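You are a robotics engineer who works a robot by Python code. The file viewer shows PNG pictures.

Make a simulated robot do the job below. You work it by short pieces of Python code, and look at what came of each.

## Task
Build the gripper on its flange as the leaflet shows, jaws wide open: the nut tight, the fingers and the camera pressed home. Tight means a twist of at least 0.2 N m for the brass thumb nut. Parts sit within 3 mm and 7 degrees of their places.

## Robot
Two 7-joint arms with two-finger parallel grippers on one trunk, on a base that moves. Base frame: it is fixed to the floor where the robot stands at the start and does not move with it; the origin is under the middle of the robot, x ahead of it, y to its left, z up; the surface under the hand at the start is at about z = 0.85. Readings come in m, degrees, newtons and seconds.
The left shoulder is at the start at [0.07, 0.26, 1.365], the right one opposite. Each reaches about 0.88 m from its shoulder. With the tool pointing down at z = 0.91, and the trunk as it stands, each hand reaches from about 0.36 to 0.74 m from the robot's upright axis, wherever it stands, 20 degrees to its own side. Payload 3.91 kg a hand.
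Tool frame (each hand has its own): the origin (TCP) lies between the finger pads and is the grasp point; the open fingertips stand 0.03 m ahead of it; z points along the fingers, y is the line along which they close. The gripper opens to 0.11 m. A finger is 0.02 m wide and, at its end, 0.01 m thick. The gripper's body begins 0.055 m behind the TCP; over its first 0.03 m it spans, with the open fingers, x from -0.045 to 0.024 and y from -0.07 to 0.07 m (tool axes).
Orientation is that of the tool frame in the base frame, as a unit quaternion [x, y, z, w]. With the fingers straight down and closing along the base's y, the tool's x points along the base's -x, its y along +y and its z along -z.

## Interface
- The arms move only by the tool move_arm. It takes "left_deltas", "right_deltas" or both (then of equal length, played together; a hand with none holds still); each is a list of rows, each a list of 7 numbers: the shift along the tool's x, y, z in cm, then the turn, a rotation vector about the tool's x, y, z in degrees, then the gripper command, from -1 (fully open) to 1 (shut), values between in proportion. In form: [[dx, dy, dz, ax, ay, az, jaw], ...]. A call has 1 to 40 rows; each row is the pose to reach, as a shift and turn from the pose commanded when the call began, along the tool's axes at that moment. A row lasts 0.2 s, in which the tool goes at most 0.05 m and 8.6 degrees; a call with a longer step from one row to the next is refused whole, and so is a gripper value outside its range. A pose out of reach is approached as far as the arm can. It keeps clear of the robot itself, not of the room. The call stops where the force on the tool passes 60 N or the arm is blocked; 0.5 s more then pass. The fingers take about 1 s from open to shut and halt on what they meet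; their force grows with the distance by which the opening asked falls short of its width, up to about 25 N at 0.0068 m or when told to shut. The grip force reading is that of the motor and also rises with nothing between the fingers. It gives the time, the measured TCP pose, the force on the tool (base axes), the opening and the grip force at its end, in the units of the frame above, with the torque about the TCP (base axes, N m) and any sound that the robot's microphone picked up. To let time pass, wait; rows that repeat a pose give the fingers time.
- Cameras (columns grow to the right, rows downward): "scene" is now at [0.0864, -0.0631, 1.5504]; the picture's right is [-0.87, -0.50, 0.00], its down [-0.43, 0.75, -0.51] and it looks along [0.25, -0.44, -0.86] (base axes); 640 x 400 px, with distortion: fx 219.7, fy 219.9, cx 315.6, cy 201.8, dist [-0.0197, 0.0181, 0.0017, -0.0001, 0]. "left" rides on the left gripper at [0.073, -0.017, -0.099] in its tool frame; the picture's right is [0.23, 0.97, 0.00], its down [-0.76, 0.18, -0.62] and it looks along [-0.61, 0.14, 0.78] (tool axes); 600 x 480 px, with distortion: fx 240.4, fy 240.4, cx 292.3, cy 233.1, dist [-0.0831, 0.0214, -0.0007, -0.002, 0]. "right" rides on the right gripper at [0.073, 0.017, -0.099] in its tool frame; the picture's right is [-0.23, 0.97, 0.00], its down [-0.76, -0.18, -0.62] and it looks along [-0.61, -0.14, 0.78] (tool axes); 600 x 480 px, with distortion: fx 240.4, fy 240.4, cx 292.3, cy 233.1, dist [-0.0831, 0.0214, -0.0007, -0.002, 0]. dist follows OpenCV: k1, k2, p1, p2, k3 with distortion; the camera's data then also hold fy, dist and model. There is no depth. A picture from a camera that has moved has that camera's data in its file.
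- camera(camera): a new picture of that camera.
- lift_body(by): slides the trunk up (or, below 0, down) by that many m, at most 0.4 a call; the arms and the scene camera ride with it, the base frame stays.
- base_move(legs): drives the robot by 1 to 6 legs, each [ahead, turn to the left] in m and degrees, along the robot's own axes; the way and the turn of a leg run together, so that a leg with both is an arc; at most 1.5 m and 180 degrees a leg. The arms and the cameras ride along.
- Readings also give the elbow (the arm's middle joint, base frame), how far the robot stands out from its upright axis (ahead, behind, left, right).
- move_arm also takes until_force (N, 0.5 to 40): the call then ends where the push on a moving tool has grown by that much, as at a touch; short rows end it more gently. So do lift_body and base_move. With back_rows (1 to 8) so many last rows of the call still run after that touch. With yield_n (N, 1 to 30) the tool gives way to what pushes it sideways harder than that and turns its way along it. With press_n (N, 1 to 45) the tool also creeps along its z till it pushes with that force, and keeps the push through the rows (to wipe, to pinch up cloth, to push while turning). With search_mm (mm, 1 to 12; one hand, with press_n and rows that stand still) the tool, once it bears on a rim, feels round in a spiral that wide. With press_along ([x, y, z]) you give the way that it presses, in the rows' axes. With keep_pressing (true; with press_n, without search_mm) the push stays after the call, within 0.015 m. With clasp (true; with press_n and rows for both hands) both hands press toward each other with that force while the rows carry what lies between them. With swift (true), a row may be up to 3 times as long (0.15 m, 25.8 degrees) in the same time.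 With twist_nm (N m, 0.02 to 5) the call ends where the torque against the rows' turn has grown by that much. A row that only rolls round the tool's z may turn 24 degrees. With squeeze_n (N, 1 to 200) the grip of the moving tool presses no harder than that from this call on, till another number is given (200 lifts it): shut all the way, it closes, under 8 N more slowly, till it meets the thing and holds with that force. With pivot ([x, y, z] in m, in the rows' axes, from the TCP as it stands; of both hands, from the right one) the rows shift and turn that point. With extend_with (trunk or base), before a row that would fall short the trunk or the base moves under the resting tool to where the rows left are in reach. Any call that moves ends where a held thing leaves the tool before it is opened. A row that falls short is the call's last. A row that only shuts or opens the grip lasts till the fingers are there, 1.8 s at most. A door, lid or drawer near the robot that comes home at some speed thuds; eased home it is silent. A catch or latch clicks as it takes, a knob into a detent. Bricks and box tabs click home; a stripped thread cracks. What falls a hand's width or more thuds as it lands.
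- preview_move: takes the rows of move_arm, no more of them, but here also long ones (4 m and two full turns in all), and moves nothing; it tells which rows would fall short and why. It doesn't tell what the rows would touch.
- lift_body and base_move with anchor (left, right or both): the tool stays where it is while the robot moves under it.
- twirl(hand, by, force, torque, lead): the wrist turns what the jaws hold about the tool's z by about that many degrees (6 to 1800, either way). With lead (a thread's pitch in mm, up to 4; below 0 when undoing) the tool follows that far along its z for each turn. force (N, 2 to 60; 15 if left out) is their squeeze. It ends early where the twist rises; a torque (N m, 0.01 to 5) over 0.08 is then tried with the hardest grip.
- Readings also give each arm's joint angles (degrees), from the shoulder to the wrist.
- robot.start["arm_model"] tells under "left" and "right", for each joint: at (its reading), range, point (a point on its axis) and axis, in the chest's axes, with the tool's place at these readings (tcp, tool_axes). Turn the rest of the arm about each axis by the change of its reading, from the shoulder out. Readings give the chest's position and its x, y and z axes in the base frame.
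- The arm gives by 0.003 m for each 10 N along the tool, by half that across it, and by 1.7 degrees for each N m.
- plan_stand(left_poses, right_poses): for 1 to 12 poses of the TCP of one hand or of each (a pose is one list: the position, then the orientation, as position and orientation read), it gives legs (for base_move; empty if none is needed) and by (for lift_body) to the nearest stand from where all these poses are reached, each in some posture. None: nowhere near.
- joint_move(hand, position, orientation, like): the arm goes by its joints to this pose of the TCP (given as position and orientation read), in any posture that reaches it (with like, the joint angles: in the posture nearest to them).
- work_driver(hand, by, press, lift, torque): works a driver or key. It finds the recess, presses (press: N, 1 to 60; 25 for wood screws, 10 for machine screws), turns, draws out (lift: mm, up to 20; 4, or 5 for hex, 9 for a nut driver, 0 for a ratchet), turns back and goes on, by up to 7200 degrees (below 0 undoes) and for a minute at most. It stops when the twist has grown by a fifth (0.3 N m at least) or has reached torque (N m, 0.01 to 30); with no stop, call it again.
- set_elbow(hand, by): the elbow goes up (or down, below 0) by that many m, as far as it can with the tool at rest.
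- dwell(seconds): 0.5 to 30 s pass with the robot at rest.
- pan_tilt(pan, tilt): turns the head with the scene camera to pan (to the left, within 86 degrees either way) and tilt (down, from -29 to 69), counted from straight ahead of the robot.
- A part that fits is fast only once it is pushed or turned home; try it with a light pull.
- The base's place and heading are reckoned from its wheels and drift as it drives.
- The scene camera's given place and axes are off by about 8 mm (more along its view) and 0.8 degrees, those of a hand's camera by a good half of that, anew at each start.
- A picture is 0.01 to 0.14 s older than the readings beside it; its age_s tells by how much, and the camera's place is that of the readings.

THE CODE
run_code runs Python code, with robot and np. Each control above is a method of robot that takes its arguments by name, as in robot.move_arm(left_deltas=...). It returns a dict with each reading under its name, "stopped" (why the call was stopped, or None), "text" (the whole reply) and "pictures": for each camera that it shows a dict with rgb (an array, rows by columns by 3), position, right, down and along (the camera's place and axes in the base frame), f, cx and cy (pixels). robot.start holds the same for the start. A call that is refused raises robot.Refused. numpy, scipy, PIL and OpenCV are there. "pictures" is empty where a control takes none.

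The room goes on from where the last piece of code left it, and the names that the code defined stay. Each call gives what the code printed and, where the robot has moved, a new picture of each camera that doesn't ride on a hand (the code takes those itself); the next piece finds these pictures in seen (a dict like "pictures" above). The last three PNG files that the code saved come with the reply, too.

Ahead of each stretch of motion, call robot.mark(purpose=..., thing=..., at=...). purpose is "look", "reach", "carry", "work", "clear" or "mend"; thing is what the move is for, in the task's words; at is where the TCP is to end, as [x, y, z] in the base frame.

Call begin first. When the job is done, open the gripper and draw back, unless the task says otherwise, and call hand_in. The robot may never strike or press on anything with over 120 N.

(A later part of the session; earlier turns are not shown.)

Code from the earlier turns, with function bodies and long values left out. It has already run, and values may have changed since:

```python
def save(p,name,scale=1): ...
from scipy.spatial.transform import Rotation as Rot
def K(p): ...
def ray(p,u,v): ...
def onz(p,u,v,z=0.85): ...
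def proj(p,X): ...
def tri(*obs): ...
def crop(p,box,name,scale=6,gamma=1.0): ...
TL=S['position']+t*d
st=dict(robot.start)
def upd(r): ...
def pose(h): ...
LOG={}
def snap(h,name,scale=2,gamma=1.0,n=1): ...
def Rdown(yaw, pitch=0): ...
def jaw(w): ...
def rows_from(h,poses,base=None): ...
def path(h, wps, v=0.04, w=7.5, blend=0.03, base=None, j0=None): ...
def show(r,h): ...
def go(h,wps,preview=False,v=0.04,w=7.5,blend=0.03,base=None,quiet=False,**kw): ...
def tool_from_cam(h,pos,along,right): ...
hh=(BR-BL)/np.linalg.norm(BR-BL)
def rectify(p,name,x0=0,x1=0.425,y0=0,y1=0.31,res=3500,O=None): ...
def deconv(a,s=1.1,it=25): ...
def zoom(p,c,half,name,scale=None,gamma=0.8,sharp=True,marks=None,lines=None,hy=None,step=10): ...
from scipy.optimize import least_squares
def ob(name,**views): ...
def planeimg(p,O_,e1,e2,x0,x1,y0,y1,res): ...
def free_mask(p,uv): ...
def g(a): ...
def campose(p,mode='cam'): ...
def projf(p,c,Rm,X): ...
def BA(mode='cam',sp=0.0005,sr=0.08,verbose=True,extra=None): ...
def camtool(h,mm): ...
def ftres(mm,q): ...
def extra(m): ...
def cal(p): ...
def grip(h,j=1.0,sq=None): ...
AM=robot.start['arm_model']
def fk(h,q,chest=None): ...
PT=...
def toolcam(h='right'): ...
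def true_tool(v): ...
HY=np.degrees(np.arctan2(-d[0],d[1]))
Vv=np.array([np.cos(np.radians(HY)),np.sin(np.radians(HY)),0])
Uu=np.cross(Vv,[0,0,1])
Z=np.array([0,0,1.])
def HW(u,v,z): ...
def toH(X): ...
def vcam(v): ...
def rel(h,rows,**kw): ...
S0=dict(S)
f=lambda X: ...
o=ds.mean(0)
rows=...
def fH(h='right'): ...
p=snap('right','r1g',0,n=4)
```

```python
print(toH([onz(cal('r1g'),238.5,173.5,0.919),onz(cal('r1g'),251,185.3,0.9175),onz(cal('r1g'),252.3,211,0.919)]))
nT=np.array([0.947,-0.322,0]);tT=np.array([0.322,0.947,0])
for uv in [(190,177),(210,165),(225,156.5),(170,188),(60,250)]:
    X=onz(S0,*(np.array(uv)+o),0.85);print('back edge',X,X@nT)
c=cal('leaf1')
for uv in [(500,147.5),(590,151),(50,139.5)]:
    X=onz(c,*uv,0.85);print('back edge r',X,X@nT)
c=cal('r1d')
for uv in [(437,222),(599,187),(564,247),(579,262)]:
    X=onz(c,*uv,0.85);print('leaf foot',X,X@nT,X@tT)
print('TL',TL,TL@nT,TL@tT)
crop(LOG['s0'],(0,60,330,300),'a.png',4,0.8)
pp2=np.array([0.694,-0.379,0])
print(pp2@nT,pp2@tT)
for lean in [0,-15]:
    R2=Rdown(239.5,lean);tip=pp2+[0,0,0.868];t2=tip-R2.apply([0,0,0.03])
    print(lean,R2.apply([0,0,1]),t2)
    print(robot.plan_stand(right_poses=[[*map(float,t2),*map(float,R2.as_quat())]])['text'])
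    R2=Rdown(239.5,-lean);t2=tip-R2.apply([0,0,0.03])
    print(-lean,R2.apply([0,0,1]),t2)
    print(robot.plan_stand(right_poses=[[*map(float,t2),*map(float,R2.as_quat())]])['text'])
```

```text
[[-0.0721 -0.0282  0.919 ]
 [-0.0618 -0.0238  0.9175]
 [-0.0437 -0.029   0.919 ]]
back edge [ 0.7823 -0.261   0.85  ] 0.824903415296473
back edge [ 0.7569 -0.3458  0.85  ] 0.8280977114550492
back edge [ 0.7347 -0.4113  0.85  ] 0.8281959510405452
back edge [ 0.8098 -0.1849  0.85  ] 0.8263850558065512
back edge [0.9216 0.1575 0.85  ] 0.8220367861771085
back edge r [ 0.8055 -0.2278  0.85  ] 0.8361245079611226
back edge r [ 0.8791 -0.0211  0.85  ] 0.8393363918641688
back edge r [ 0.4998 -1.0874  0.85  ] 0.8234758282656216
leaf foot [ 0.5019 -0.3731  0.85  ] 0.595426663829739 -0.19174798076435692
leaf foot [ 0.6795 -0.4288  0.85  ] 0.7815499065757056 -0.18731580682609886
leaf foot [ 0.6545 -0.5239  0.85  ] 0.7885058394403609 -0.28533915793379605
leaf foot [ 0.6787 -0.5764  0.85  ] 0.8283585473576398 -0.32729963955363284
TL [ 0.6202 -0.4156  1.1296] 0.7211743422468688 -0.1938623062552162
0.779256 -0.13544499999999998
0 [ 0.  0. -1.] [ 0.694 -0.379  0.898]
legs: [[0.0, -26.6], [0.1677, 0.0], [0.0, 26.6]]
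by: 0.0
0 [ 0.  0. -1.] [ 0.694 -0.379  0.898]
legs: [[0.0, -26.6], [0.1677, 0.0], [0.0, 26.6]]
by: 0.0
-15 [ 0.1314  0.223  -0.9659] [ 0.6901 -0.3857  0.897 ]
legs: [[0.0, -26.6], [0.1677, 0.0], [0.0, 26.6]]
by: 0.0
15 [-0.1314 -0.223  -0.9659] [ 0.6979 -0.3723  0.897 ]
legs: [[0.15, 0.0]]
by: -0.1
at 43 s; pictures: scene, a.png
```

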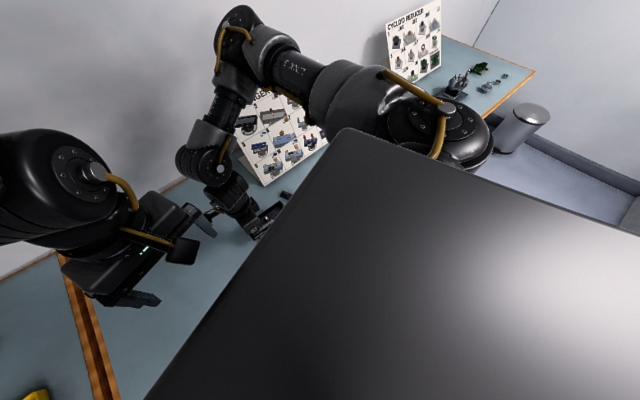

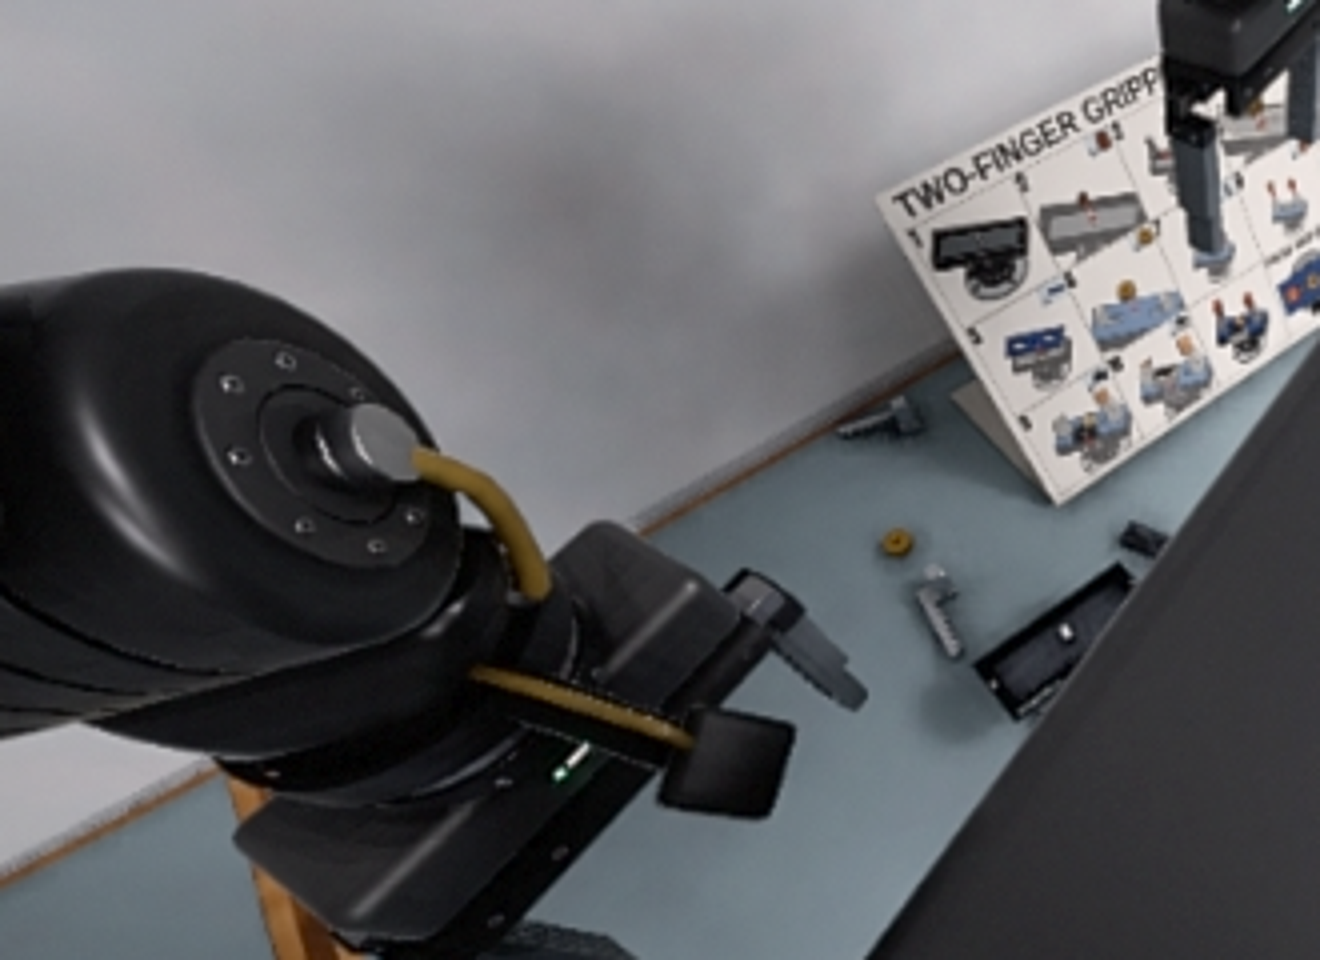

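```python
s=snap('scene','s2',0,n=12)
zoom(s,(540,100),100,'a.png',6,gamma=1.0,sharp=False);
zoom(LOG['s0'],(320,65),60,'b.png',9,gamma=0.55);
zoom(LOG['r1d'],(515,260),85,'c.png',6,gamma=0.9);
```

```text
zoom a.png origin 440 0 scale 6
zoom b.png origin 260 5 scale 9
zoom c.png origin 430 175 scale 6
at 43 s; pictures: a.png, b.png, c.png
```

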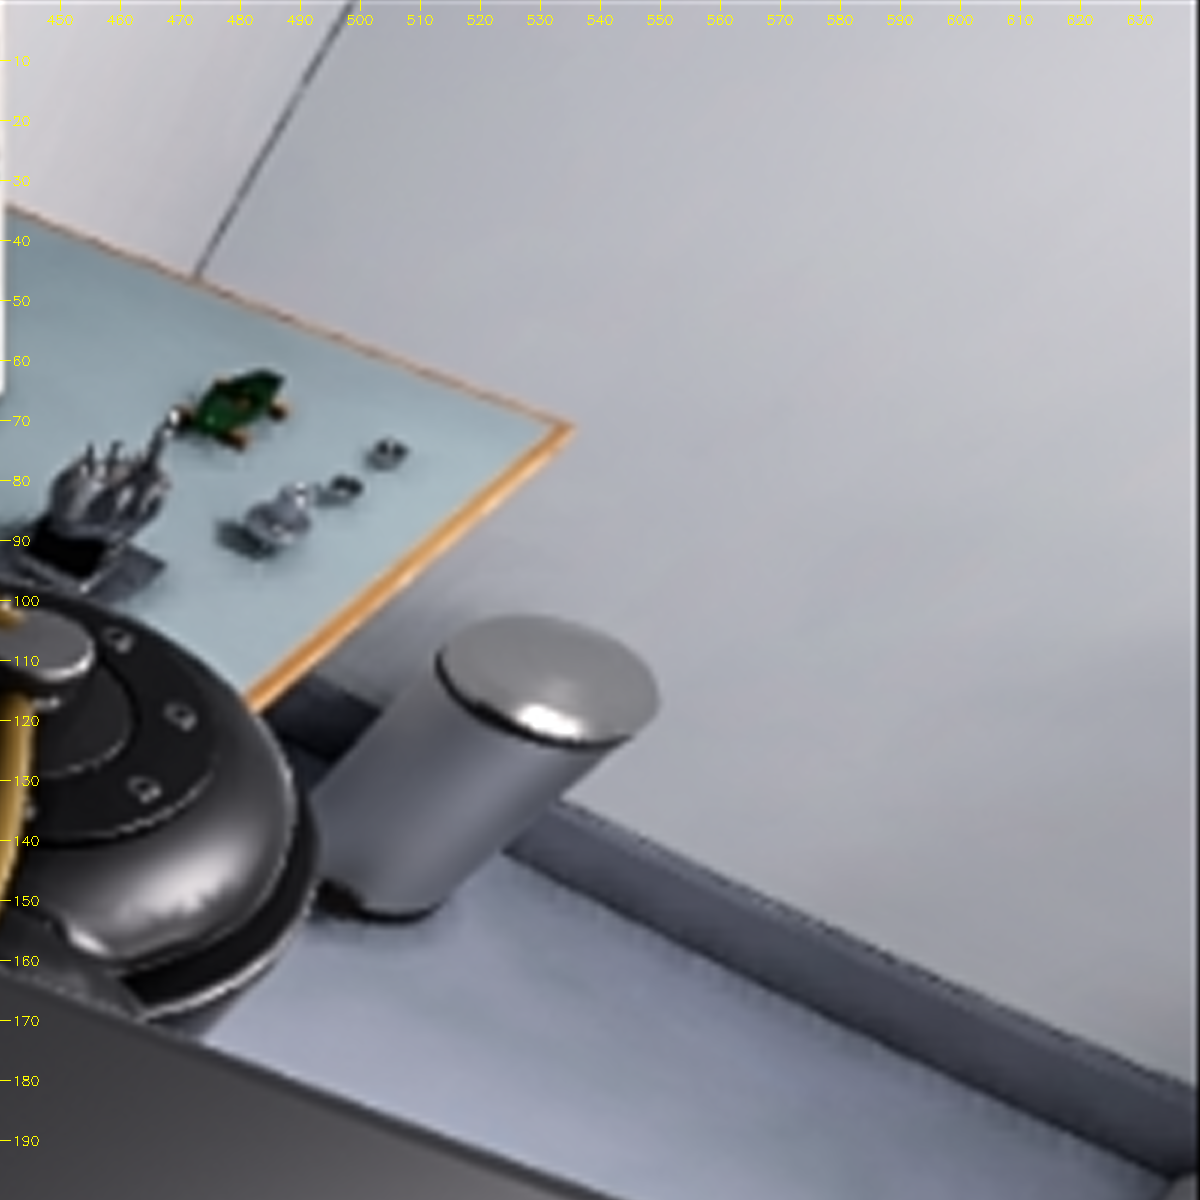

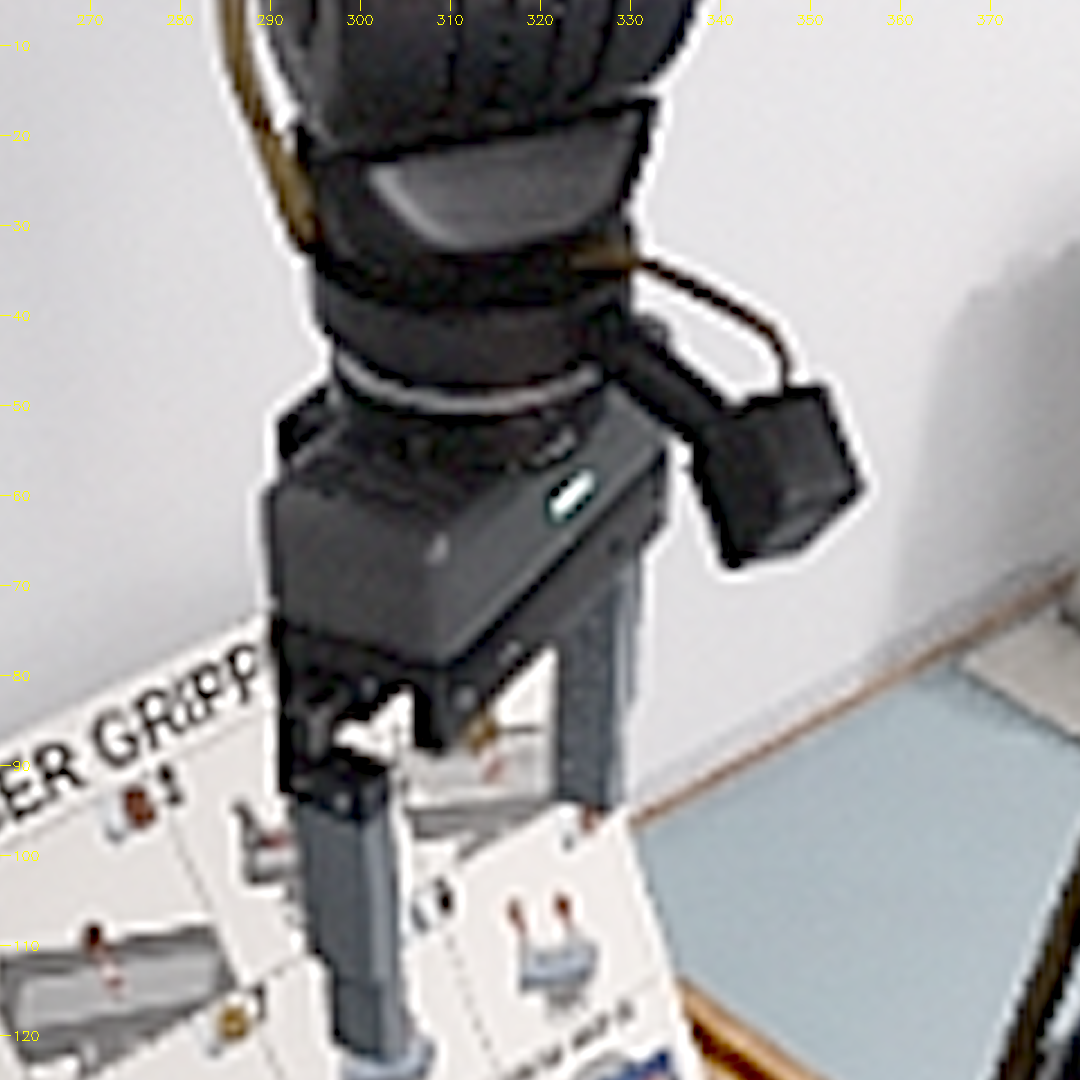

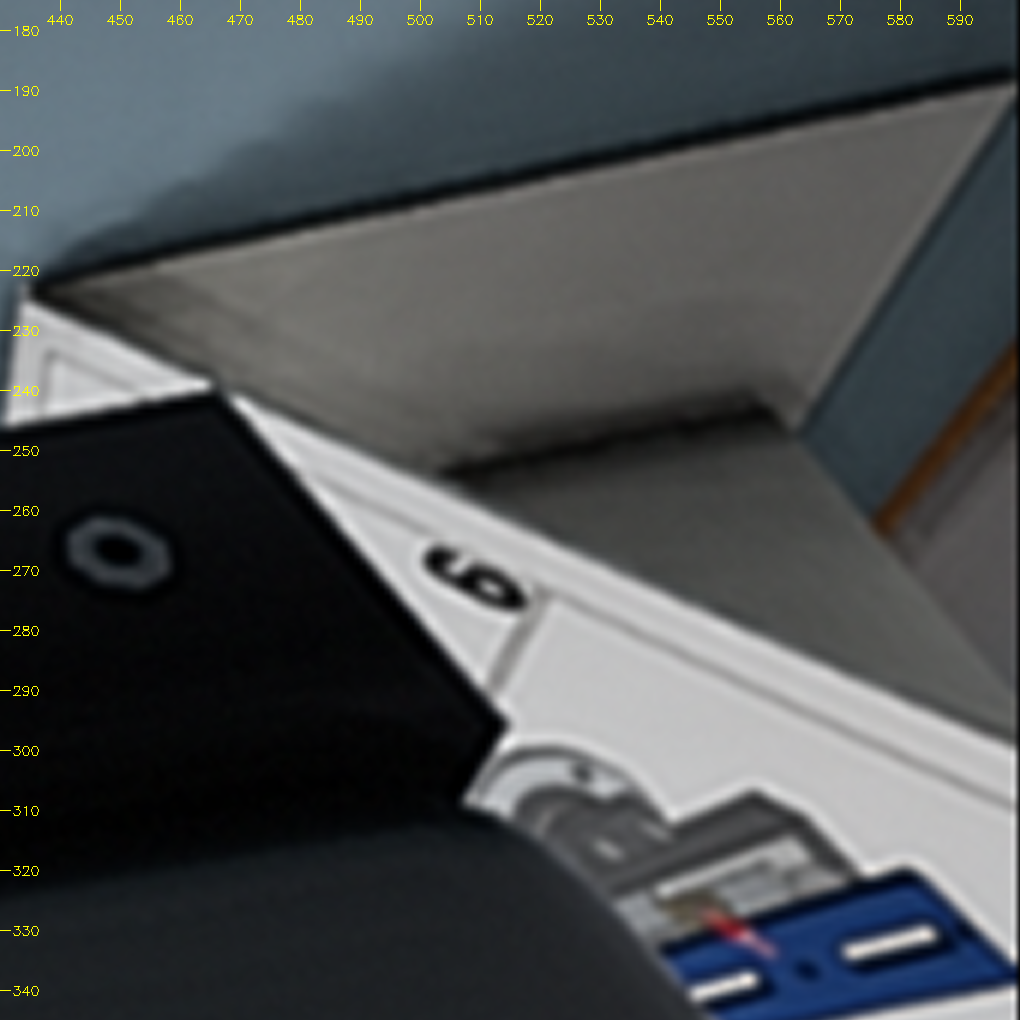

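```python
s=LOG['s2']
F1,F2,F0=onz(s,525,141.5,0),onz(s,630,195,0),onz(s,487,123,0)
print(F1,F2,F0,[x@tT for x in(F0,F1,F2)])
dw=(F2-F0)/np.linalg.norm(F2-F0);nw=np.cross(dw,Z)
for uv in[(472.8,46),(498.5,0.5)]:
    d=ray(s,*uv)
    for off in [0,0.015]:
        t=((F1-s['position'])@nw+off*np.sign((F1-s['position'])@nw))/(d@nw);X=s['position']+t*d;print('corner',X,X@nT,X@tT)
for uv in [(535,70.5),(441,34),(481,116)]:
    X=onz(s,*uv,0.85);print('table',X,X@nT,X@tT)
for uv in [(330,96),(378,68)]:
    X=onz(LOG['s0'],*uv,0.85);print('table back',X,X@nT,X@tT)
s0=LOG['s0'];tp0=LOG['start_right']['tp']
def onx(p,u,v,x):
    d=ray(p,u,v);return p['position']+d*(x-p['position'][0])/d[0]
for nm,uv,x in [('rail near',(308.5,88.5),-0.024),('rail far',(333,62),-0.024),('body near top',(308.5,66),-0.024),('body near bot',(309,79),-0.024),('body far',(334.5,54),-0.024),('back near',(290,60),0.035),('back near bot',(290.5,75),0.035),('tip near',(301,124),0),('tip far',(325,95),0)]:
    print(nm,onx(s0,*uv,tp0[0]+x)-tp0)
def ony(p,u,v,y):
    d=ray(p,u,v);return p['position']+d*(y-p['position'][1])/d[1]
for nm,uv in [('wrist l',(289,5)),('wrist r',(338,3)),('neck l',(295,38)),('neck r',(330,36)),('cam bot',(341,68)),('cam out',(356.5,59)),('cam top',(352,48))]:
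    print(nm,ony(s0,*uv,tp0[1]+(0.017 if 'cam' in nm else 0))-tp0)
```

```text
[-0.8909 -2.4755  0.    ] [-1.6316 -2.1894  0.    ] [-0.5307 -2.5782  0.    ] [np.float64(-2.6124295542513973), np.float64(-2.6312077976490698), np.float64(-2.5987254118476346)]
corner [-0.0381 -2.7767  0.5283] 0.8580759964502431 -2.641823992795921
corner [-0.0388 -2.7924  0.5224] 0.8624367568568732 -2.656879899020269
corner [-0.0356 -2.7776  0.8397] 0.8606693730885908 -2.6418544275632354
corner [-0.0363 -2.7933  0.8356] 0.8650450957732589 -2.6569105093785264
table [-0.3524 -1.7938  0.85  ] 0.24386591029482124 -1.812251468481463
table [ 0.217  -1.9903  0.85  ] 0.8463711538799228 -1.8149552941996288
table [-0.1599 -1.2396  0.85  ] 0.247729878698695 -1.225428786180661
table back [ 0.5462 -1.0079  0.85  ] 0.841838186771016 -0.7786288394156917
table back [ 0.4299 -1.3832  0.85  ] 0.8524766250618994 -1.1714676418635825
rail near [-0.024   0.0563  0.062 ]
rail far [-0.024  -0.0481  0.0664]
body near top [-0.024   0.0541  0.1043]
body near bot [-0.024   0.0535  0.0798]
body far [-0.024  -0.0529  0.0806]
back near [0.035  0.029  0.0891]
back near bot [0.035  0.0322 0.0605]
tip near [ 0.      0.0566 -0.0355]
tip far [ 0.     -0.0626 -0.0283]
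wrist l [0.047  0.     0.1655]
wrist r [-0.0492  0.      0.1832]
neck l [0.0391 0.     0.1164]
neck r [-0.0378  0.      0.1356]
cam bot [-0.0728  0.017   0.0967]
cam out [-0.1007  0.017   0.1196]
cam top [-0.0897  0.017   0.1345]
at 43 s; pictures: none, as the robot has not moved
```

```python
def fkT(h,q,chest=None):
    a=AM[h];T=np.eye(4);pts=[];axs=[]
    for i in range(7):
        ax=np.array(a['axis'][i]);ax=ax/np.linalg.norm(ax);pt=np.array(a['point'][i])
        pts.append(T[:3,:3]@pt+T[:3,3]);axs.append(T[:3,:3]@ax)
        Rm=Rot.from_rotvec(ax*np.radians(q[i]-a['at'][i])).as_matrix()
        Ti=np.eye(4);Ti[:3,:3]=Rm;Ti[:3,3]=pt-Rm@pt;T=T@Ti
    ch=np.array(st['chest position']) if chest is None else np.array(chest)
    return ch+T[:3,:3]@np.array(a['tcp'])+T[:3,3],T[:3,:3]@np.array(a['tool_axes']).T,np.array(pts)+ch,np.array(axs)
def ik(h,p,Rt,q0,q3=None,chest=None,wq=1e-5):
    rg=np.array(AM[h]['range']);q0=np.clip(q0,rg[:,0]+1,rg[:,1]-1)
    def f(q):
        x,Rm,_,_=fkT(h,q,chest)
        return np.r_[x-p,0.2*(Rot.from_matrix(Rm)*Rt.inv()).as_rotvec(),wq*(q-q0),0 if q3 is None else 1e-3*(q[2]-q3)]
    s=least_squares(f,q0,bounds=(rg[:,0],rg[:,1]))
    return s.x,np.linalg.norm(s.fun[:6])
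def cyl(c,ax,r,l):
    e1=np.cross(ax,[0.3,0.5,0.81]);e1/=np.linalg.norm(e1);e2=np.cross(ax,e1);a=np.linspace(0,2*np.pi,20,endpoint=False)
    return np.concatenate([c+ax*t+r*(np.outer(np.cos(a),e1)+np.outer(np.sin(a),e2)) for t in np.linspace(-l,l,max(3,int(l/0.01)))])
def box(lo,hi,n=5): return np.array(np.meshgrid(*[np.linspace(a,b,n) for a,b in zip(lo,hi)])).reshape(3,-1).T
GB=np.concatenate([box([-0.045,-0.06,-0.11],[0.025,0.06,-0.055]),box([0.06,-0.01,-0.14],[0.102,0.045,-0.085]),box([-0.01,-0.035,-0.055],[0.01,0.035,0.03],3)])
def cloud(h,q,chest=None):
    x,Rm,P_,A_=fkT(h,q,chest);fa=P_[4]-P_[3];L_=np.linalg.norm(fa)
    return dict(hand=x+GB@Rm.T,neck=cyl(x-Rm[:,2]*0.135,Rm[:,2],0.042,0.03),j6=cyl(P_[5],A_[5],0.047,0.055),j5=cyl(P_[4],A_[4],0.047,0.055),fore=cyl((P_[3]+P_[4])/2,fa/L_,0.045,L_/2),elbow=cyl(P_[3],A_[3],0.06,0.065))
LB=np.array([0.494,-0.373,0.85]);LT=np.array([0.620,-0.412,1.133]);lu=(LT-LB)/np.linalg.norm(LT-LB);ll=np.linalg.norm(LT-LB)
def dleaf(X):
    d=X-LB;c=LB+np.outer(np.clip(d@hh,0,0.43),hh)+np.outer(np.clip(d@lu,0,ll),lu);return np.linalg.norm(X-c,axis=1).min()
def clear(h,q,chest=None):
    C_=cloud(h,q,chest);return {k:int(dleaf(v)*1e3) for k,v in C_.items()},'wall',int((0.852-max((v@nT).max() for v in C_.values()))*1e3)
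qn=np.array([79.7,26.3,-116.7,82.8,-58.0,-5.4,-6.1])
for yaw,pit in [(149.5,-15),(149.5,-25),(149.5,-35),(149.5,-45),(239.5,0),(239.5,10)]:
    R2=Rdown(yaw,pit);t2=pp2+[0,0,0.873]-R2.apply([0,0,0.03])
    for q3 in [None,-145,-90]:
        q,e=ik('right',t2,R2,qn,q3);print(yaw,pit,q3,np.round(q),round(e,4),clear('right',q))
```

```text
149.5 -15 None [  79.   20. -128.   42.  -45.    8.  -24.] 0.0 ({'hand': 32, 'neck': 37, 'j6': 2, 'j5': 19, 'fore': 39, 'elbow': 174}, 'wall', 3)
149.5 -15 -145 [  83.   17. -145.   47.  -35.   15.  -11.] 0.0 ({'hand': 32, 'neck': 37, 'j6': 8, 'j5': 30, 'fore': 42, 'elbow': 180}, 'wall', 3)
149.5 -15 -90 [ 70.  22. -90.  33. -59. -13. -51.] 0.0 ({'hand': 32, 'neck': 37, 'j6': 1, 'j5': 5, 'fore': 17, 'elbow': 171}, 'wall', 3)
149.5 -25 None [  79.   24. -125.   56.  -42.  -11.  -20.] 0.0 ({'hand': 26, 'neck': 32, 'j6': 6, 'j5': 19, 'fore': 45, 'elbow': 177}, 'wall', 27)
149.5 -25 -145 [  85.   19. -145.   59.  -33.   -4.   -6.] 0.0 ({'hand': 26, 'neck': 32, 'j6': 9, 'j5': 27, 'fore': 54, 'elbow': 185}, 'wall', 27)
149.5 -25 -90 [ 67.  29. -90.  53. -52. -28. -43.] 0.0 ({'hand': 26, 'neck': 32, 'j6': 8, 'j5': 7, 'fore': 22, 'elbow': 176}, 'wall', 27)
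149.5 -35 None [  79.   25. -128.   64.  -38.  -26.  -16.] 0.0 ({'hand': 24, 'neck': 37, 'j6': 13, 'j5': 30, 'fore': 57, 'elbow': 178}, 'wall', 53)
149.5 -35 -145 [  84.   20. -145.   65.  -33.  -20.   -3.] 0.0 ({'hand': 24, 'neck': 37, 'j6': 17, 'j5': 40, 'fore': 67, 'elbow': 184}, 'wall', 53)
149.5 -35 -90 [ 64.  32. -90.  63. -44. -41. -43.] 0.0 ({'hand': 24, 'neck': 37, 'j6': 24, 'j5': 20, 'fore': 35, 'elbow': 183}, 'wall', 53)
149.5 -45 None [  78.   24. -132.   68.  -34.  -39.  -11.] 0.0 ({'hand': 26, 'neck': 39, 'j6': 24, 'j5': 42, 'fore': 69, 'elbow': 177}, 'wall', 58)
149.5 -45 -145 [  82.   19. -145.   69.  -33.  -34.   -0.] 0.0 ({'hand': 26, 'neck': 39, 'j6': 25, 'j5': 51, 'fore': 79, 'elbow': 179}, 'wall', 58)
149.5 -45 -90 [ 59.  34. -90.  69. -29. -53. -50.] 0.0 ({'hand': 26, 'neck': 39, 'j6': 38, 'j5': 31, 'fore': 48, 'elbow': 182}, 'wall', 58)
239.5 0 None [  74.   10. -147.   16.  -41.   45. -112.] 0.0142 ({'hand': 37, 'neck': 43, 'j6': 11, 'j5': 30, 'fore': 37, 'elbow': 171}, 'wall', 20)
239.5 0 -145 [  74.   10. -147.   16.  -41.   45. -112.] 0.0142 ({'hand': 37, 'neck': 43, 'j6': 11, 'j5': 30, 'fore': 37, 'elbow': 171}, 'wall', 20)
239.5 0 -90 [  72.   15.  -94.   12.  -64.    3. -150.] 0.0313 ({'hand': 25, 'neck': 27, 'j6': 1, 'j5': 8, 'fore': 21, 'elbow': 172}, 'wall', 34)
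239.5 10 None [  75.    7. -147.   17.  -50.   38. -115.] 0.031 ({'hand': 42, 'neck': 52, 'j6': 27, 'j5': 63, 'fore': 71, 'elbow': 172}, 'wall', 30)
239.5 10 -145 [  75.    7. -147.   17.  -50.   38. -115.] 0.031 ({'hand': 42, 'neck': 52, 'j6': 27, 'j5': 63, 'fore': 71, 'elbow': 172}, 'wall', 30)
239.5 10 -90 [  72.   11.  -91.   10.  -67.   -8. -152.] 0.0441 ({'hand': 37, 'neck': 42, 'j6': 18, 'j5': 18, 'fore': 44, 'elbow': 179}, 'wall', 41)
at 43 s; pictures: none, as the robot has not moved
```

```python
ch0=np.array(st['chest position'])
for dz in [-0.1,-0.15,-0.2,-0.25]:
  for yaw,pit in [(239.5,8),(239.5,14),(239.5,20)]:
    R2=Rdown(yaw,pit);t2=pp2+[0,0,0.871]-R2.apply([0,0,0.03])
    for q3 in [-120,-145]:
        q,e=ik('right',t2,R2,[85,20,-130,40,-50,50,-110],q3,ch0+[0,0,dz]);print(dz,yaw,pit,q3,np.round(q),round(e,4),clear('right',q,ch0+[0,0,dz]))
print('place')
for dz in [0,0.06]:
  for pit in [-35,-40,-45]:
    R2=Rdown(HY+180,pit);t2=HW(0.0525,0,0.933)-R2.apply([0,0,0.03])
    for add in [0,0.04]:
        q,e=ik('right',t2+[0,0,add],R2,[80,36,-118,121,-64,-22,12],None,ch0+[0,0,dz]);print(dz,pit,add,np.round(q),round(e,4),np.round(fkT('right',q,ch0+[0,0,dz])[2][3:6],2).tolist())
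```

```text
-0.1 239.5 8 -120 [  84.   10. -126.   18.  -71.   26. -134.] 0.0211 ({'hand': 47, 'neck': 57, 'j6': 23, 'j5': 54, 'fore': 63, 'elbow': 137}, 'wall', 22)
-0.1 239.5 8 -145 [  85.    8. -147.   21.  -60.   44. -121.] 0.0128 ({'hand': 53, 'neck': 66, 'j6': 40, 'j5': 71, 'fore': 70, 'elbow': 139}, 'wall', 11)
-0.1 239.5 14 -120 [  84.    8. -128.   18.  -73.   23. -134.] 0.0301 ({'hand': 53, 'neck': 66, 'j6': 35, 'j5': 69, 'fore': 82, 'elbow': 141}, 'wall', 28)
-0.1 239.5 14 -145 [  85.    6. -147.   21.  -64.   40. -123.] 0.0233 ({'hand': 57, 'neck': 72, 'j6': 47, 'j5': 86, 'fore': 88, 'elbow': 142}, 'wall', 19)
-0.1 239.5 20 -120 [  83.    6. -130.   17.  -75.   20. -133.] 0.0397 ({'hand': 58, 'neck': 76, 'j6': 47, 'j5': 85, 'fore': 98, 'elbow': 145}, 'wall', 34)
-0.1 239.5 20 -145 [  84.    4. -147.   21.  -68.   36. -124.] 0.0342 ({'hand': 62, 'neck': 80, 'j6': 55, 'j5': 101, 'fore': 105, 'elbow': 147}, 'wall', 28)
-0.15 239.5 8 -120 [  88.   11. -125.   19.  -77.   26. -137.] 0.0179 ({'hand': 49, 'neck': 61, 'j6': 27, 'j5': 57, 'fore': 63, 'elbow': 125}, 'wall', 18)
-0.15 239.5 8 -145 [  90.    8. -147.   24.  -66.   45. -125.] 0.0095 ({'hand': 55, 'neck': 70, 'j6': 43, 'j5': 76, 'fore': 72, 'elbow': 127}, 'wall', 6)
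-0.15 239.5 14 -120 [  88.    8. -127.   18.  -79.   23. -137.] 0.0267 ({'hand': 56, 'neck': 70, 'j6': 38, 'j5': 72, 'fore': 81, 'elbow': 128}, 'wall', 24)
-0.15 239.5 14 -145 [  90.    6. -147.   23.  -70.   41. -126.] 0.0197 ({'hand': 60, 'neck': 76, 'j6': 50, 'j5': 91, 'fore': 90, 'elbow': 131}, 'wall', 14)
-0.15 239.5 20 -120 [  88.    6. -128.   18.  -81.   19. -136.] 0.036 ({'hand': 61, 'neck': 80, 'j6': 50, 'j5': 87, 'fore': 98, 'elbow': 133}, 'wall', 31)
-0.15 239.5 20 -145 [  89.    4. -147.   23.  -73.   37. -127.] 0.0303 ({'hand': 65, 'neck': 84, 'j6': 59, 'j5': 106, 'fore': 106, 'elbow': 136}, 'wall', 23)
-0.2 239.5 8 -120 [  93.   11. -124.   20.  -82.   26. -140.] 0.017 ({'hand': 50, 'neck': 62, 'j6': 28, 'j5': 57, 'fore': 63, 'elbow': 113}, 'wall', 18)
-0.2 239.5 8 -145 [  95.    9. -147.   26.  -71.   46. -128.] 0.0088 ({'hand': 56, 'neck': 71, 'j6': 42, 'j5': 77, 'fore': 72, 'elbow': 119}, 'wall', 5)
-0.2 239.5 14 -120 [  93.    8. -126.   19.  -84.   23. -139.] 0.0255 ({'hand': 57, 'neck': 72, 'j6': 40, 'j5': 73, 'fore': 80, 'elbow': 117}, 'wall', 24)
-0.2 239.5 14 -145 [  95.    6. -147.   25.  -74.   42. -129.] 0.0187 ({'hand': 61, 'neck': 77, 'j6': 50, 'j5': 93, 'fore': 90, 'elbow': 122}, 'wall', 13)
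-0.2 239.5 20 -120 [  93.    7. -130.   21.  -84.   22. -136.] 0.0339 ({'hand': 64, 'neck': 82, 'j6': 53, 'j5': 91, 'fore': 97, 'elbow': 122}, 'wall', 28)
-0.2 239.5 20 -145 [  94.    4. -147.   24.  -78.   38. -130.] 0.0289 ({'hand': 67, 'neck': 86, 'j6': 60, 'j5': 108, 'fore': 107, 'elbow': 127}, 'wall', 22)
-0.25 239.5 8 -120 [  99.   12. -127.   25.  -84.   29. -138.] 0.018 ({'hand': 50, 'neck': 62, 'j6': 27, 'j5': 58, 'fore': 60, 'elbow': 106}, 'wall', 18)
-0.25 239.5 8 -145 [ 100.    9. -147.   27.  -75.   47. -131.] 0.0107 ({'hand': 55, 'neck': 69, 'j6': 38, 'j5': 76, 'fore': 72, 'elbow': 112}, 'wall', 8)
-0.25 239.5 14 -120 [  99.   10. -132.   27.  -84.   29. -135.] 0.0257 ({'hand': 57, 'neck': 72, 'j6': 40, 'j5': 76, 'fore': 79, 'elbow': 110}, 'wall', 22)
-0.25 239.5 14 -145 [ 100.    7. -147.   26.  -79.   43. -132.] 0.0202 ({'hand': 61, 'neck': 77, 'j6': 47, 'j5': 93, 'fore': 90, 'elbow': 115}, 'wall', 15)
-0.25 239.5 20 -120 [  99.    7. -137.   28.  -84.   29. -133.] 0.0338 ({'hand': 65, 'neck': 83, 'j6': 54, 'j5': 96, 'fore': 97, 'elbow': 115}, 'wall', 27)
-0.25 239.5 20 -145 [  99.    4. -147.   25.  -82.   39. -133.] 0.0299 ({'hand': 67, 'neck': 86, 'j6': 58, 'j5': 109, 'fore': 107, 'elbow': 120}, 'wall', 23)
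place
0 -35 0 [  84.   16. -147.  138.  -84.  -65.   67.] 0.0268 [[0.43, -0.35, 1.3], [0.3, -0.21, 1.16], [0.27, -0.27, 1.12]]
0 -35 0.04 [  90.   13. -147.  144.  -84.  -59.   71.] 0.0309 [[0.44, -0.33, 1.34], [0.3, -0.21, 1.21], [0.28, -0.27, 1.16]]
0 -40 0 [  57.   51. -119.  138.   -7.  -97.  -49.] 0.0 [[0.28, -0.54, 1.21], [0.25, -0.32, 1.13], [0.23, -0.25, 1.1]]
0 -40 0.04 [  54.   54. -112.  144.    0. -101.  -62.] 0.0037 [[0.26, -0.55, 1.21], [0.24, -0.32, 1.15], [0.23, -0.25, 1.14]]
0 -45 0 [  55.   48. -117.  138.  -21. -103.  -36.] 0.0 [[0.29, -0.52, 1.2], [0.25, -0.3, 1.12], [0.22, -0.24, 1.09]]
0 -45 0.04 [  67.   46. -131.  144.   -5. -106.  -43.] 0.0001 [[0.32, -0.52, 1.24], [0.25, -0.31, 1.15], [0.22, -0.24, 1.13]]
0.06 -35 0 [ 40.  52. -98. 129. -21. -87. -48.] 0.0 [[0.23, -0.54, 1.23], [0.26, -0.32, 1.15], [0.24, -0.25, 1.11]]
0.06 -35 0.04 [  80.   16. -147.  134.  -84.  -67.   66.] 0.0237 [[0.43, -0.35, 1.34], [0.3, -0.21, 1.2], [0.27, -0.27, 1.16]]
0.06 -40 0 [  48.   47. -110.  128.  -35.  -93.  -26.] 0.0 [[0.27, -0.52, 1.23], [0.27, -0.3, 1.14], [0.23, -0.25, 1.1]]
0.06 -40 0.04 [  53.   50. -115.  135.  -15.  -96.  -44.] 0.0 [[0.27, -0.53, 1.26], [0.26, -0.32, 1.17], [0.23, -0.25, 1.14]]
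0.06 -45 0 [  50.   43. -115.  127.  -41.  -99.  -16.] 0.0 [[0.29, -0.5, 1.23], [0.27, -0.28, 1.13], [0.22, -0.24, 1.09]]
0.06 -45 0.04 [  52.   47. -115.  134.  -28. -102.  -30.] 0.0 [[0.28, -0.52, 1.24], [0.26, -0.3, 1.16], [0.22, -0.24, 1.13]]
at 43 s; pictures: none, as the robot has not moved
```

```python
def simpath(h,wps,every=2,**kw):
    q=np.array(st[h+'_joint angles']);ps=path(h,wps,**kw);worst={};ww=999
    for p_,R_2,j in ps[::every]+[ps[-1]]:
        q,e=ik(h,p_,R_2,q);c_,_,w_=clear(h,q);ww=min(ww,w_)
        for k in c_: worst[k]=min(worst.get(k,999),c_[k])
    print(len(ps),'end q',np.round(q),'leaflet',worst,'wall',ww)
R2=Rdown(149.5,-40);pre=pp2+0.02*tT-0.015*nT+[0,0,0.925]-R2.apply([0,0,0.03])
p0,R0=pose('right')
wps=[(p0+[0,0,0.045],R0,jaw(0.024)),(np.array([0.53,-0.23,1.02]),Rdown(190,-15),jaw(0.04)),(pre,R2,jaw(0.04))]
simpath('right',wps)
r=go('right',wps,preview=True)
if 'every row' in r['text']:
    robot.mark(purpose='clear',thing='first rack',at=[float(x) for x in p0+[0,0,0.045]])
    grip('right',jaw(0.022))
    robot.mark(purpose='reach',thing='second rack',at=[0.677,-0.369,0.896])
    go('right',wps,blend=0.02)
    print(clear('right',st['right_joint angles']))
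    p=snap('right','r2a',2,0.7,n=4)
    zoom(p,(285,185),80,'a.png',7,gamma=0.6);
```

```text
18 end q [  81.   29. -118.   76.  -48.  -40.  -13.] leaflet {'hand': 31, 'neck': 52, 'j6': 55, 'j5': 69, 'fore': 94, 'elbow': 182} wall 73
18 every row is in reach
stopped: None | t 43.7
  position [0.396, -0.1946, 0.9553];  orientation [0.816, 0.578, -0.001, 0.001];  contact_force [-0.1, 0.5, -0.9];  ft_torque [0.01, 0.02, -0.02];  gripper_width 0.0224;  finger_force 0.0;  joint angles [88.3, 24.7, -123.2, 119.1, -60.4, -17.1, -70.2];
  > right joints allow a turn about the tool's z of: [240.0, -100.0]
stopped: None | t 47.8
  position [0.671, -0.3467, 0.9486];  orientation [0.906, -0.248, 0.333, 0.088];  contact_force [-0.1, 1.2, 0.2];  ft_torque [0.0, 0.02, -0.02];  gripper_width 0.0406;  finger_force 0.0;  joint angles [81.3, 29.3, -118.0, 76.8, -48.1, -39.8, -13.4];
  > right joints allow a turn about the tool's z of: [360.0, -170.0]
({'hand': 31, 'neck': 51, 'j6': 55, 'j5': 69, 'fore': 94, 'elbow': 182}, 'wall', 71)
zoom a.png origin 205 105 scale 7
at 48 s; pictures: scene, r2a.png, a.png
```

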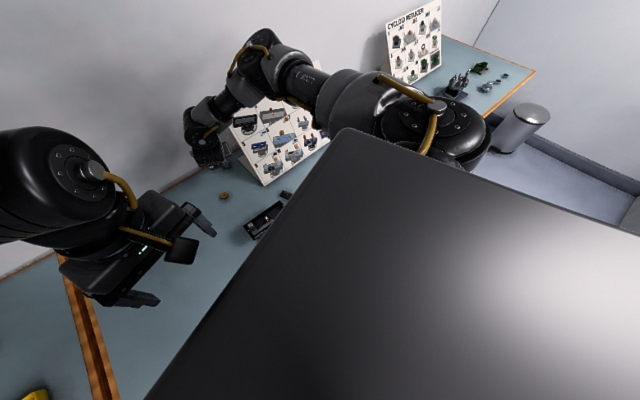

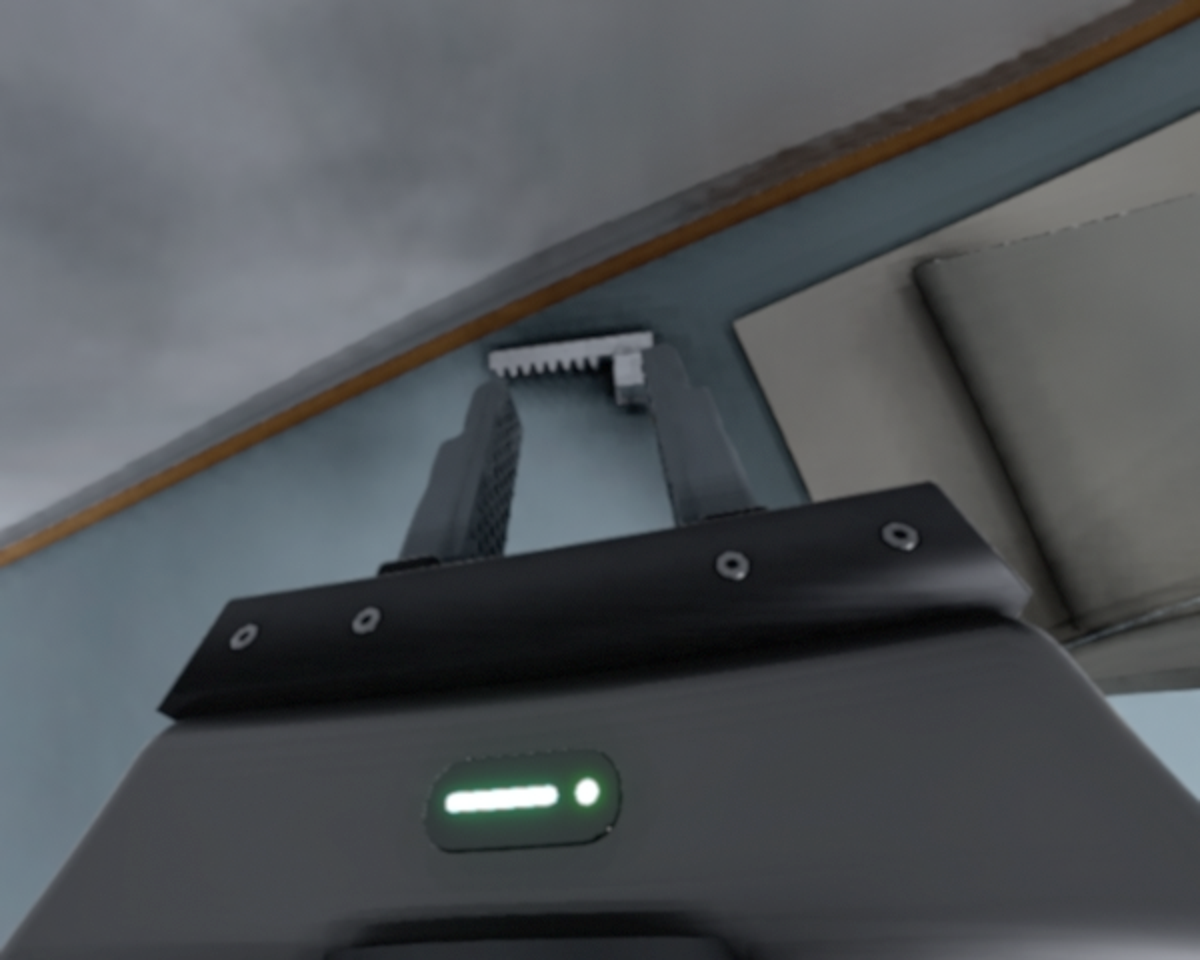

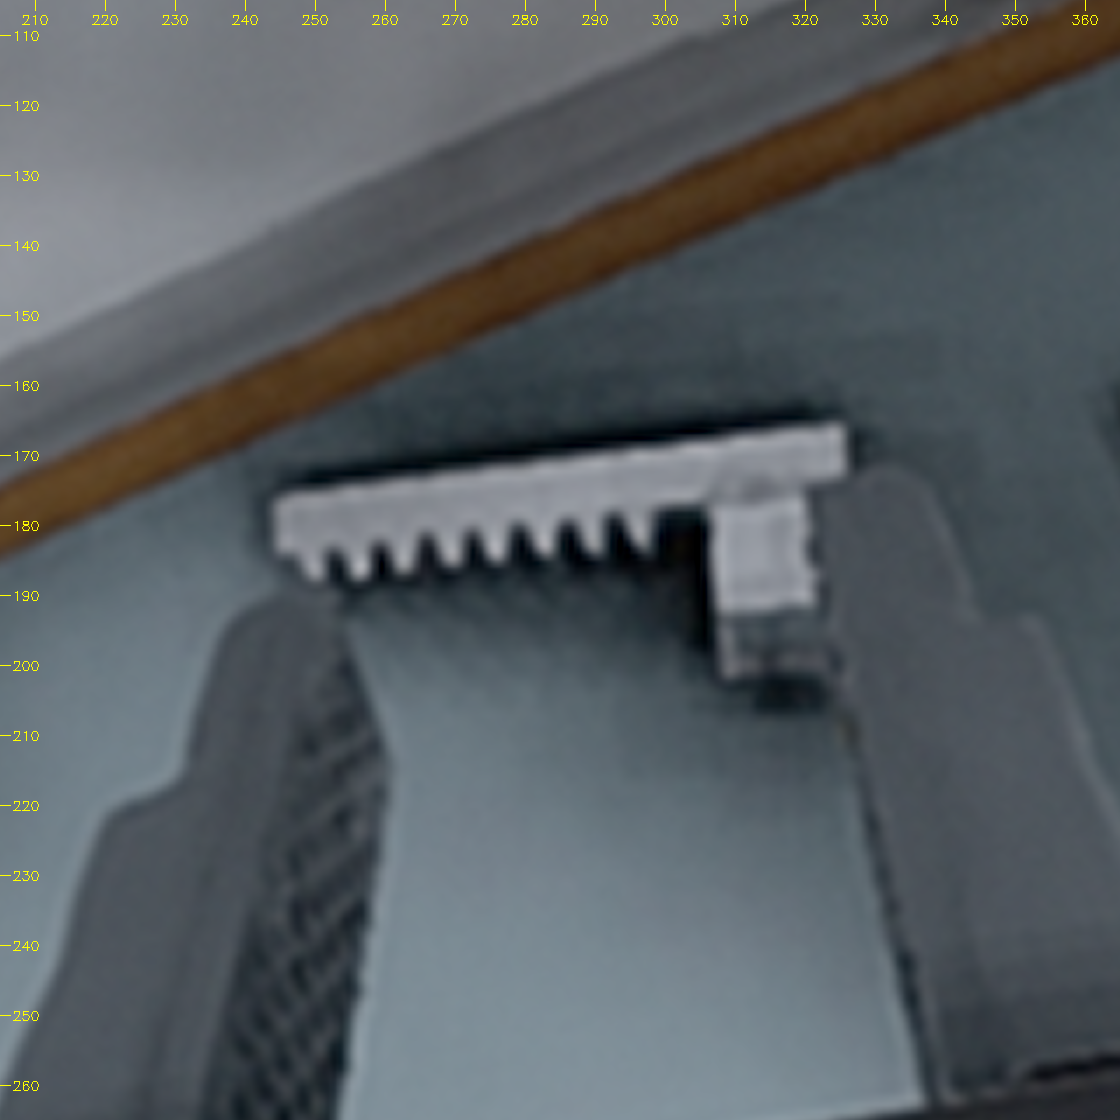

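```python
c=cal('r2a')
A2,B2=onz(c,325.8,165.3,0.860),onz(c,244.0,175.6,0.860)
d2=(B2-A2)/np.linalg.norm(B2-A2);t2_=np.cross(Z,d2);a2=np.degrees(np.arctan2(d2[1],d2[0]))
print(A2,B2,np.linalg.norm(B2-A2),a2)
f=lambda X:np.round([(X-A2)@d2*1e3,(X-A2)@t2_*1e3,(X[2]-0.85)*1e3],1)
print([f(onz(c,*uv,0.886)) for uv in[(306.6,177.5),(320,175.5),(321.3,191),(307.6,192.5)]],f(onz(c,308.3,202,0.86)))
pp2=A2+0.0102*d2+0.0218*t2_;pp2[2]=0;print(pp2,pp2@nT,pp2@tT)
X=onz(c,367,161,0.853);print('leaf base corner',X,X@tT,X@nT)
for pit in[-40,-45]:
    R2=Rdown(a2+90,pit)
    tip=pp2+[0,0,0.8745]+0.003*(-t2_);tg=tip-R2.apply([0,0,0.03])
    q,e=ik('right',tg,R2,np.array(st['right_joint angles']));print(tg,np.round(q),e,clear('right',q))
```

```text
[ 0.7013 -0.3986  0.86  ] [ 0.7463 -0.3372  0.86  ] 0.07608895548825068 53.765632182521315
[array([16.4, 15.6, 36. ]), array([ 5.8, 15.3, 36. ]), array([ 5.9, 27.5, 36. ]), array([16.7, 27.6, 36. ])] [18.5 31.1 10. ]
[ 0.6897 -0.3774  0.    ] 0.7747098265989179 -0.1353498389289351
leaf base corner [ 0.6805 -0.4297  0.853 ] -0.18784752066941857 0.7828065196905125
[ 0.6766 -0.3678  0.8975] [  75.   26. -119.   64.  -44.  -37.  -14.] 7.325658776003351e-07 ({'hand': 33, 'neck': 47, 'j6': 31, 'j5': 42, 'fore': 68, 'elbow': 175}, 'wall', 56)
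[ 0.675  -0.3667  0.8957] [  74.   25. -120.   66.  -42.  -43.  -12.] 5.812197876573983e-07 ({'hand': 33, 'neck': 50, 'j6': 37, 'j5': 48, 'fore': 74, 'elbow': 175}, 'wall', 57)
at 48 s; pictures: none, as the robot has not moved
```

```python
R2=Rdown(a2+90,-36);tip=pp2+[0,0,0.8746]+0.0035*(-t2_);tg=tip-R2.apply([0,0,0.03])
wps=[(tg+[0,0,0.028],R2,jaw(0.036)),(tg,R2,jaw(0.03))]
simpath('right',wps,v=0.02,blend=0.008)
go('right',wps,v=0.02,blend=0.008)
print(tg,clear('right',st['right_joint angles']))
p=snap('right','r2b',0,n=4)
def rackpts(A_,d_,z0=0.85):
    t_=np.cross(Z,d_);g_=lambda d,t,z:np.array([A_[0],A_[1],z0])+1e-3*(d*d_+t*t_+z*Z)
    return [np.array([g_(0,0,10),g_(76.3,0,10),g_(76.3,12.2,10),g_(18.7,12.2,10),g_(18.7,31,10),g_(0,31,10),g_(0,0,10)]),np.array([g_(3.5,15.6,36),g_(16.6,15.6,36),g_(16.6,27.8,36),g_(3.5,27.8,36),g_(3.5,15.6,36)])]
zoom(p,(255,195),90,'a.png',7,hy=55,gamma=0.6,lines=[proj(cal(p),l) for l in rackpts(A2,d2)]);
print(p['tR'].inv().apply(pp2+[0,0,0.8795]-p['tp']))
```

```text
6 end q [  75.   26. -118.   62.  -45.  -32.  -16.] leaflet {'hand': 27, 'neck': 44, 'j6': 25, 'j5': 37, 'fore': 62, 'elbow': 175} wall 55
stopped: None | t 49.6
  position [0.6765, -0.3677, 0.8992];  orientation [0.905, -0.293, 0.293, 0.095];  contact_force [0.5, 0.9, 0.0];  ft_torque [-0.01, 0.0, 0.01];  gripper_width 0.0305;  finger_force 0.0;  joint angles [75.5, 26.2, -116.9, 62.7, -45.2, -32.0, -16.1];
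  > right joints allow a turn about the tool's z of: [360.0, -170.0]
[ 0.6783 -0.3691  0.8989] ({'hand': 32, 'neck': 45, 'j6': 25, 'j5': 38, 'fore': 62, 'elbow': 175}, 'wall', 57)
zoom a.png origin 165 140 scale 7
[0.0018 0.0001 0.0256]
at 50 s; pictures: scene, a.png
```

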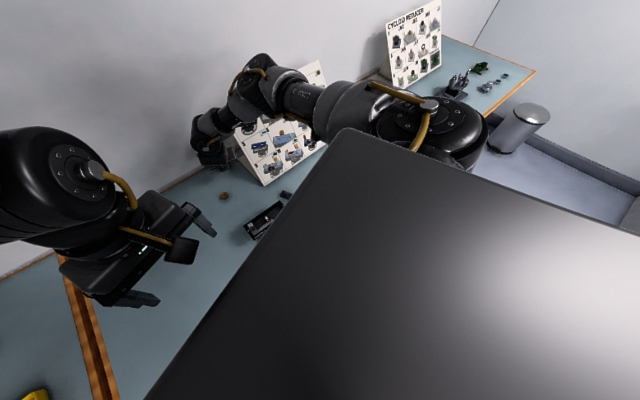

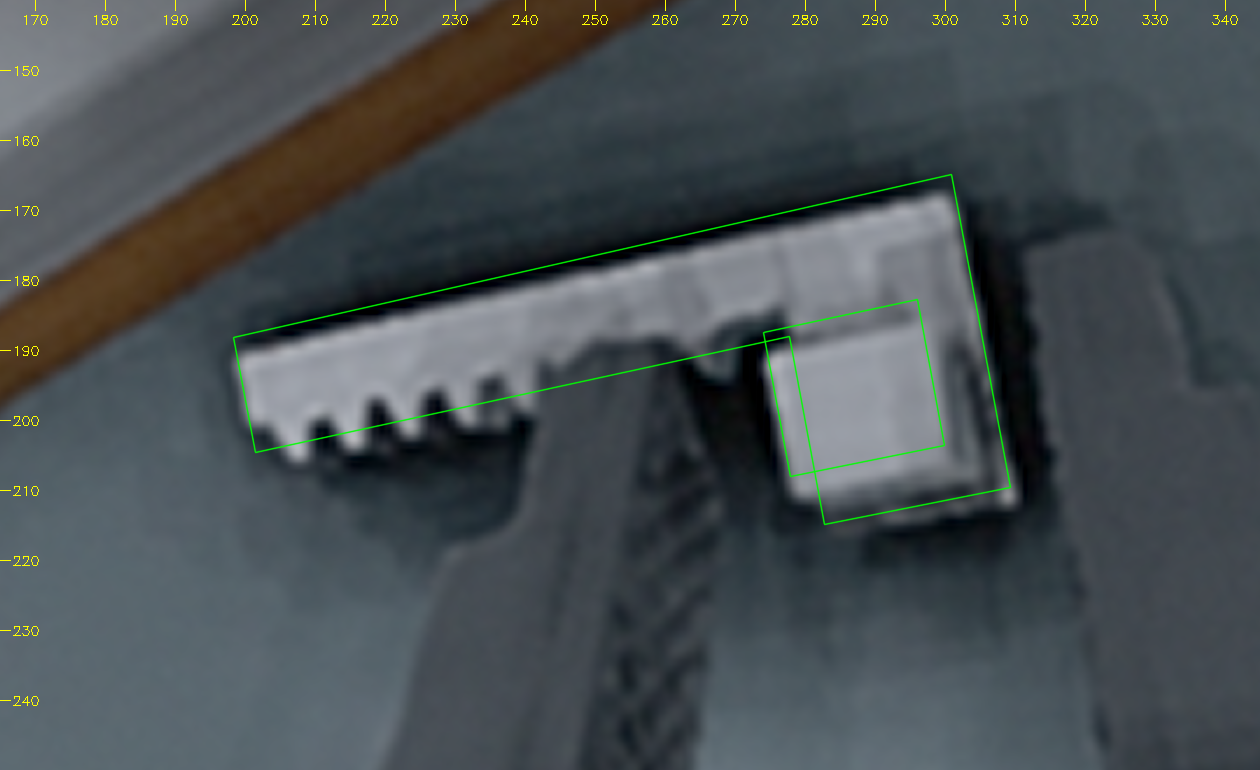

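```python
grip('right',1,24)
p=snap('right','r2c',0,n=4)
zoom(p,(255,195),90,'a.png',7,hy=55,gamma=0.6);
Rp=Rdown(HY+180,-36)
def place2(u,v,z): return HW(u,v+0.0035,z+0.0246)-Rp.apply([0,0,0.03])
p0,R0=pose('right')
wps=[(p0+0.012*tT+[0,0,0.035],R0,1),(np.array([0.60,-0.29,0.975]),Rdown(150,-36),1),(place2(0.02,0.07,0.94),Rp,1),(place2(0.0505,-0.0015,0.93),Rp,1)]
simpath('right',wps,blend=0.02)
r=go('right',wps+[(place2(0.0505,-0.0015,0.9075),Rp,1)],preview=True)
```

```text
stopped: None | t 50.1
  position [0.6762, -0.3682, 0.8992];  orientation [0.906, -0.293, 0.292, 0.094];  contact_force [0.5, -0.5, 0.5];  ft_torque [-0.05, 0.01, -0.01];  gripper_width 0.0137;  finger_force 25.1;  joint angles [75.6, 26.3, -116.9, 62.8, -45.3, -32.0, -16.1];
  > right joints allow a turn about the tool's z of: [360.0, -170.0]
zoom a.png origin 165 140 scale 7
13 end q [  88.   15. -147.  142.  -84.  -62.   69.] leaflet {'hand': 32, 'neck': 46, 'j6': 29, 'j5': 41, 'fore': 66, 'elbow': 175} wall 58
13 every row is in reach
at 50 s; pictures: scene, a.png
```

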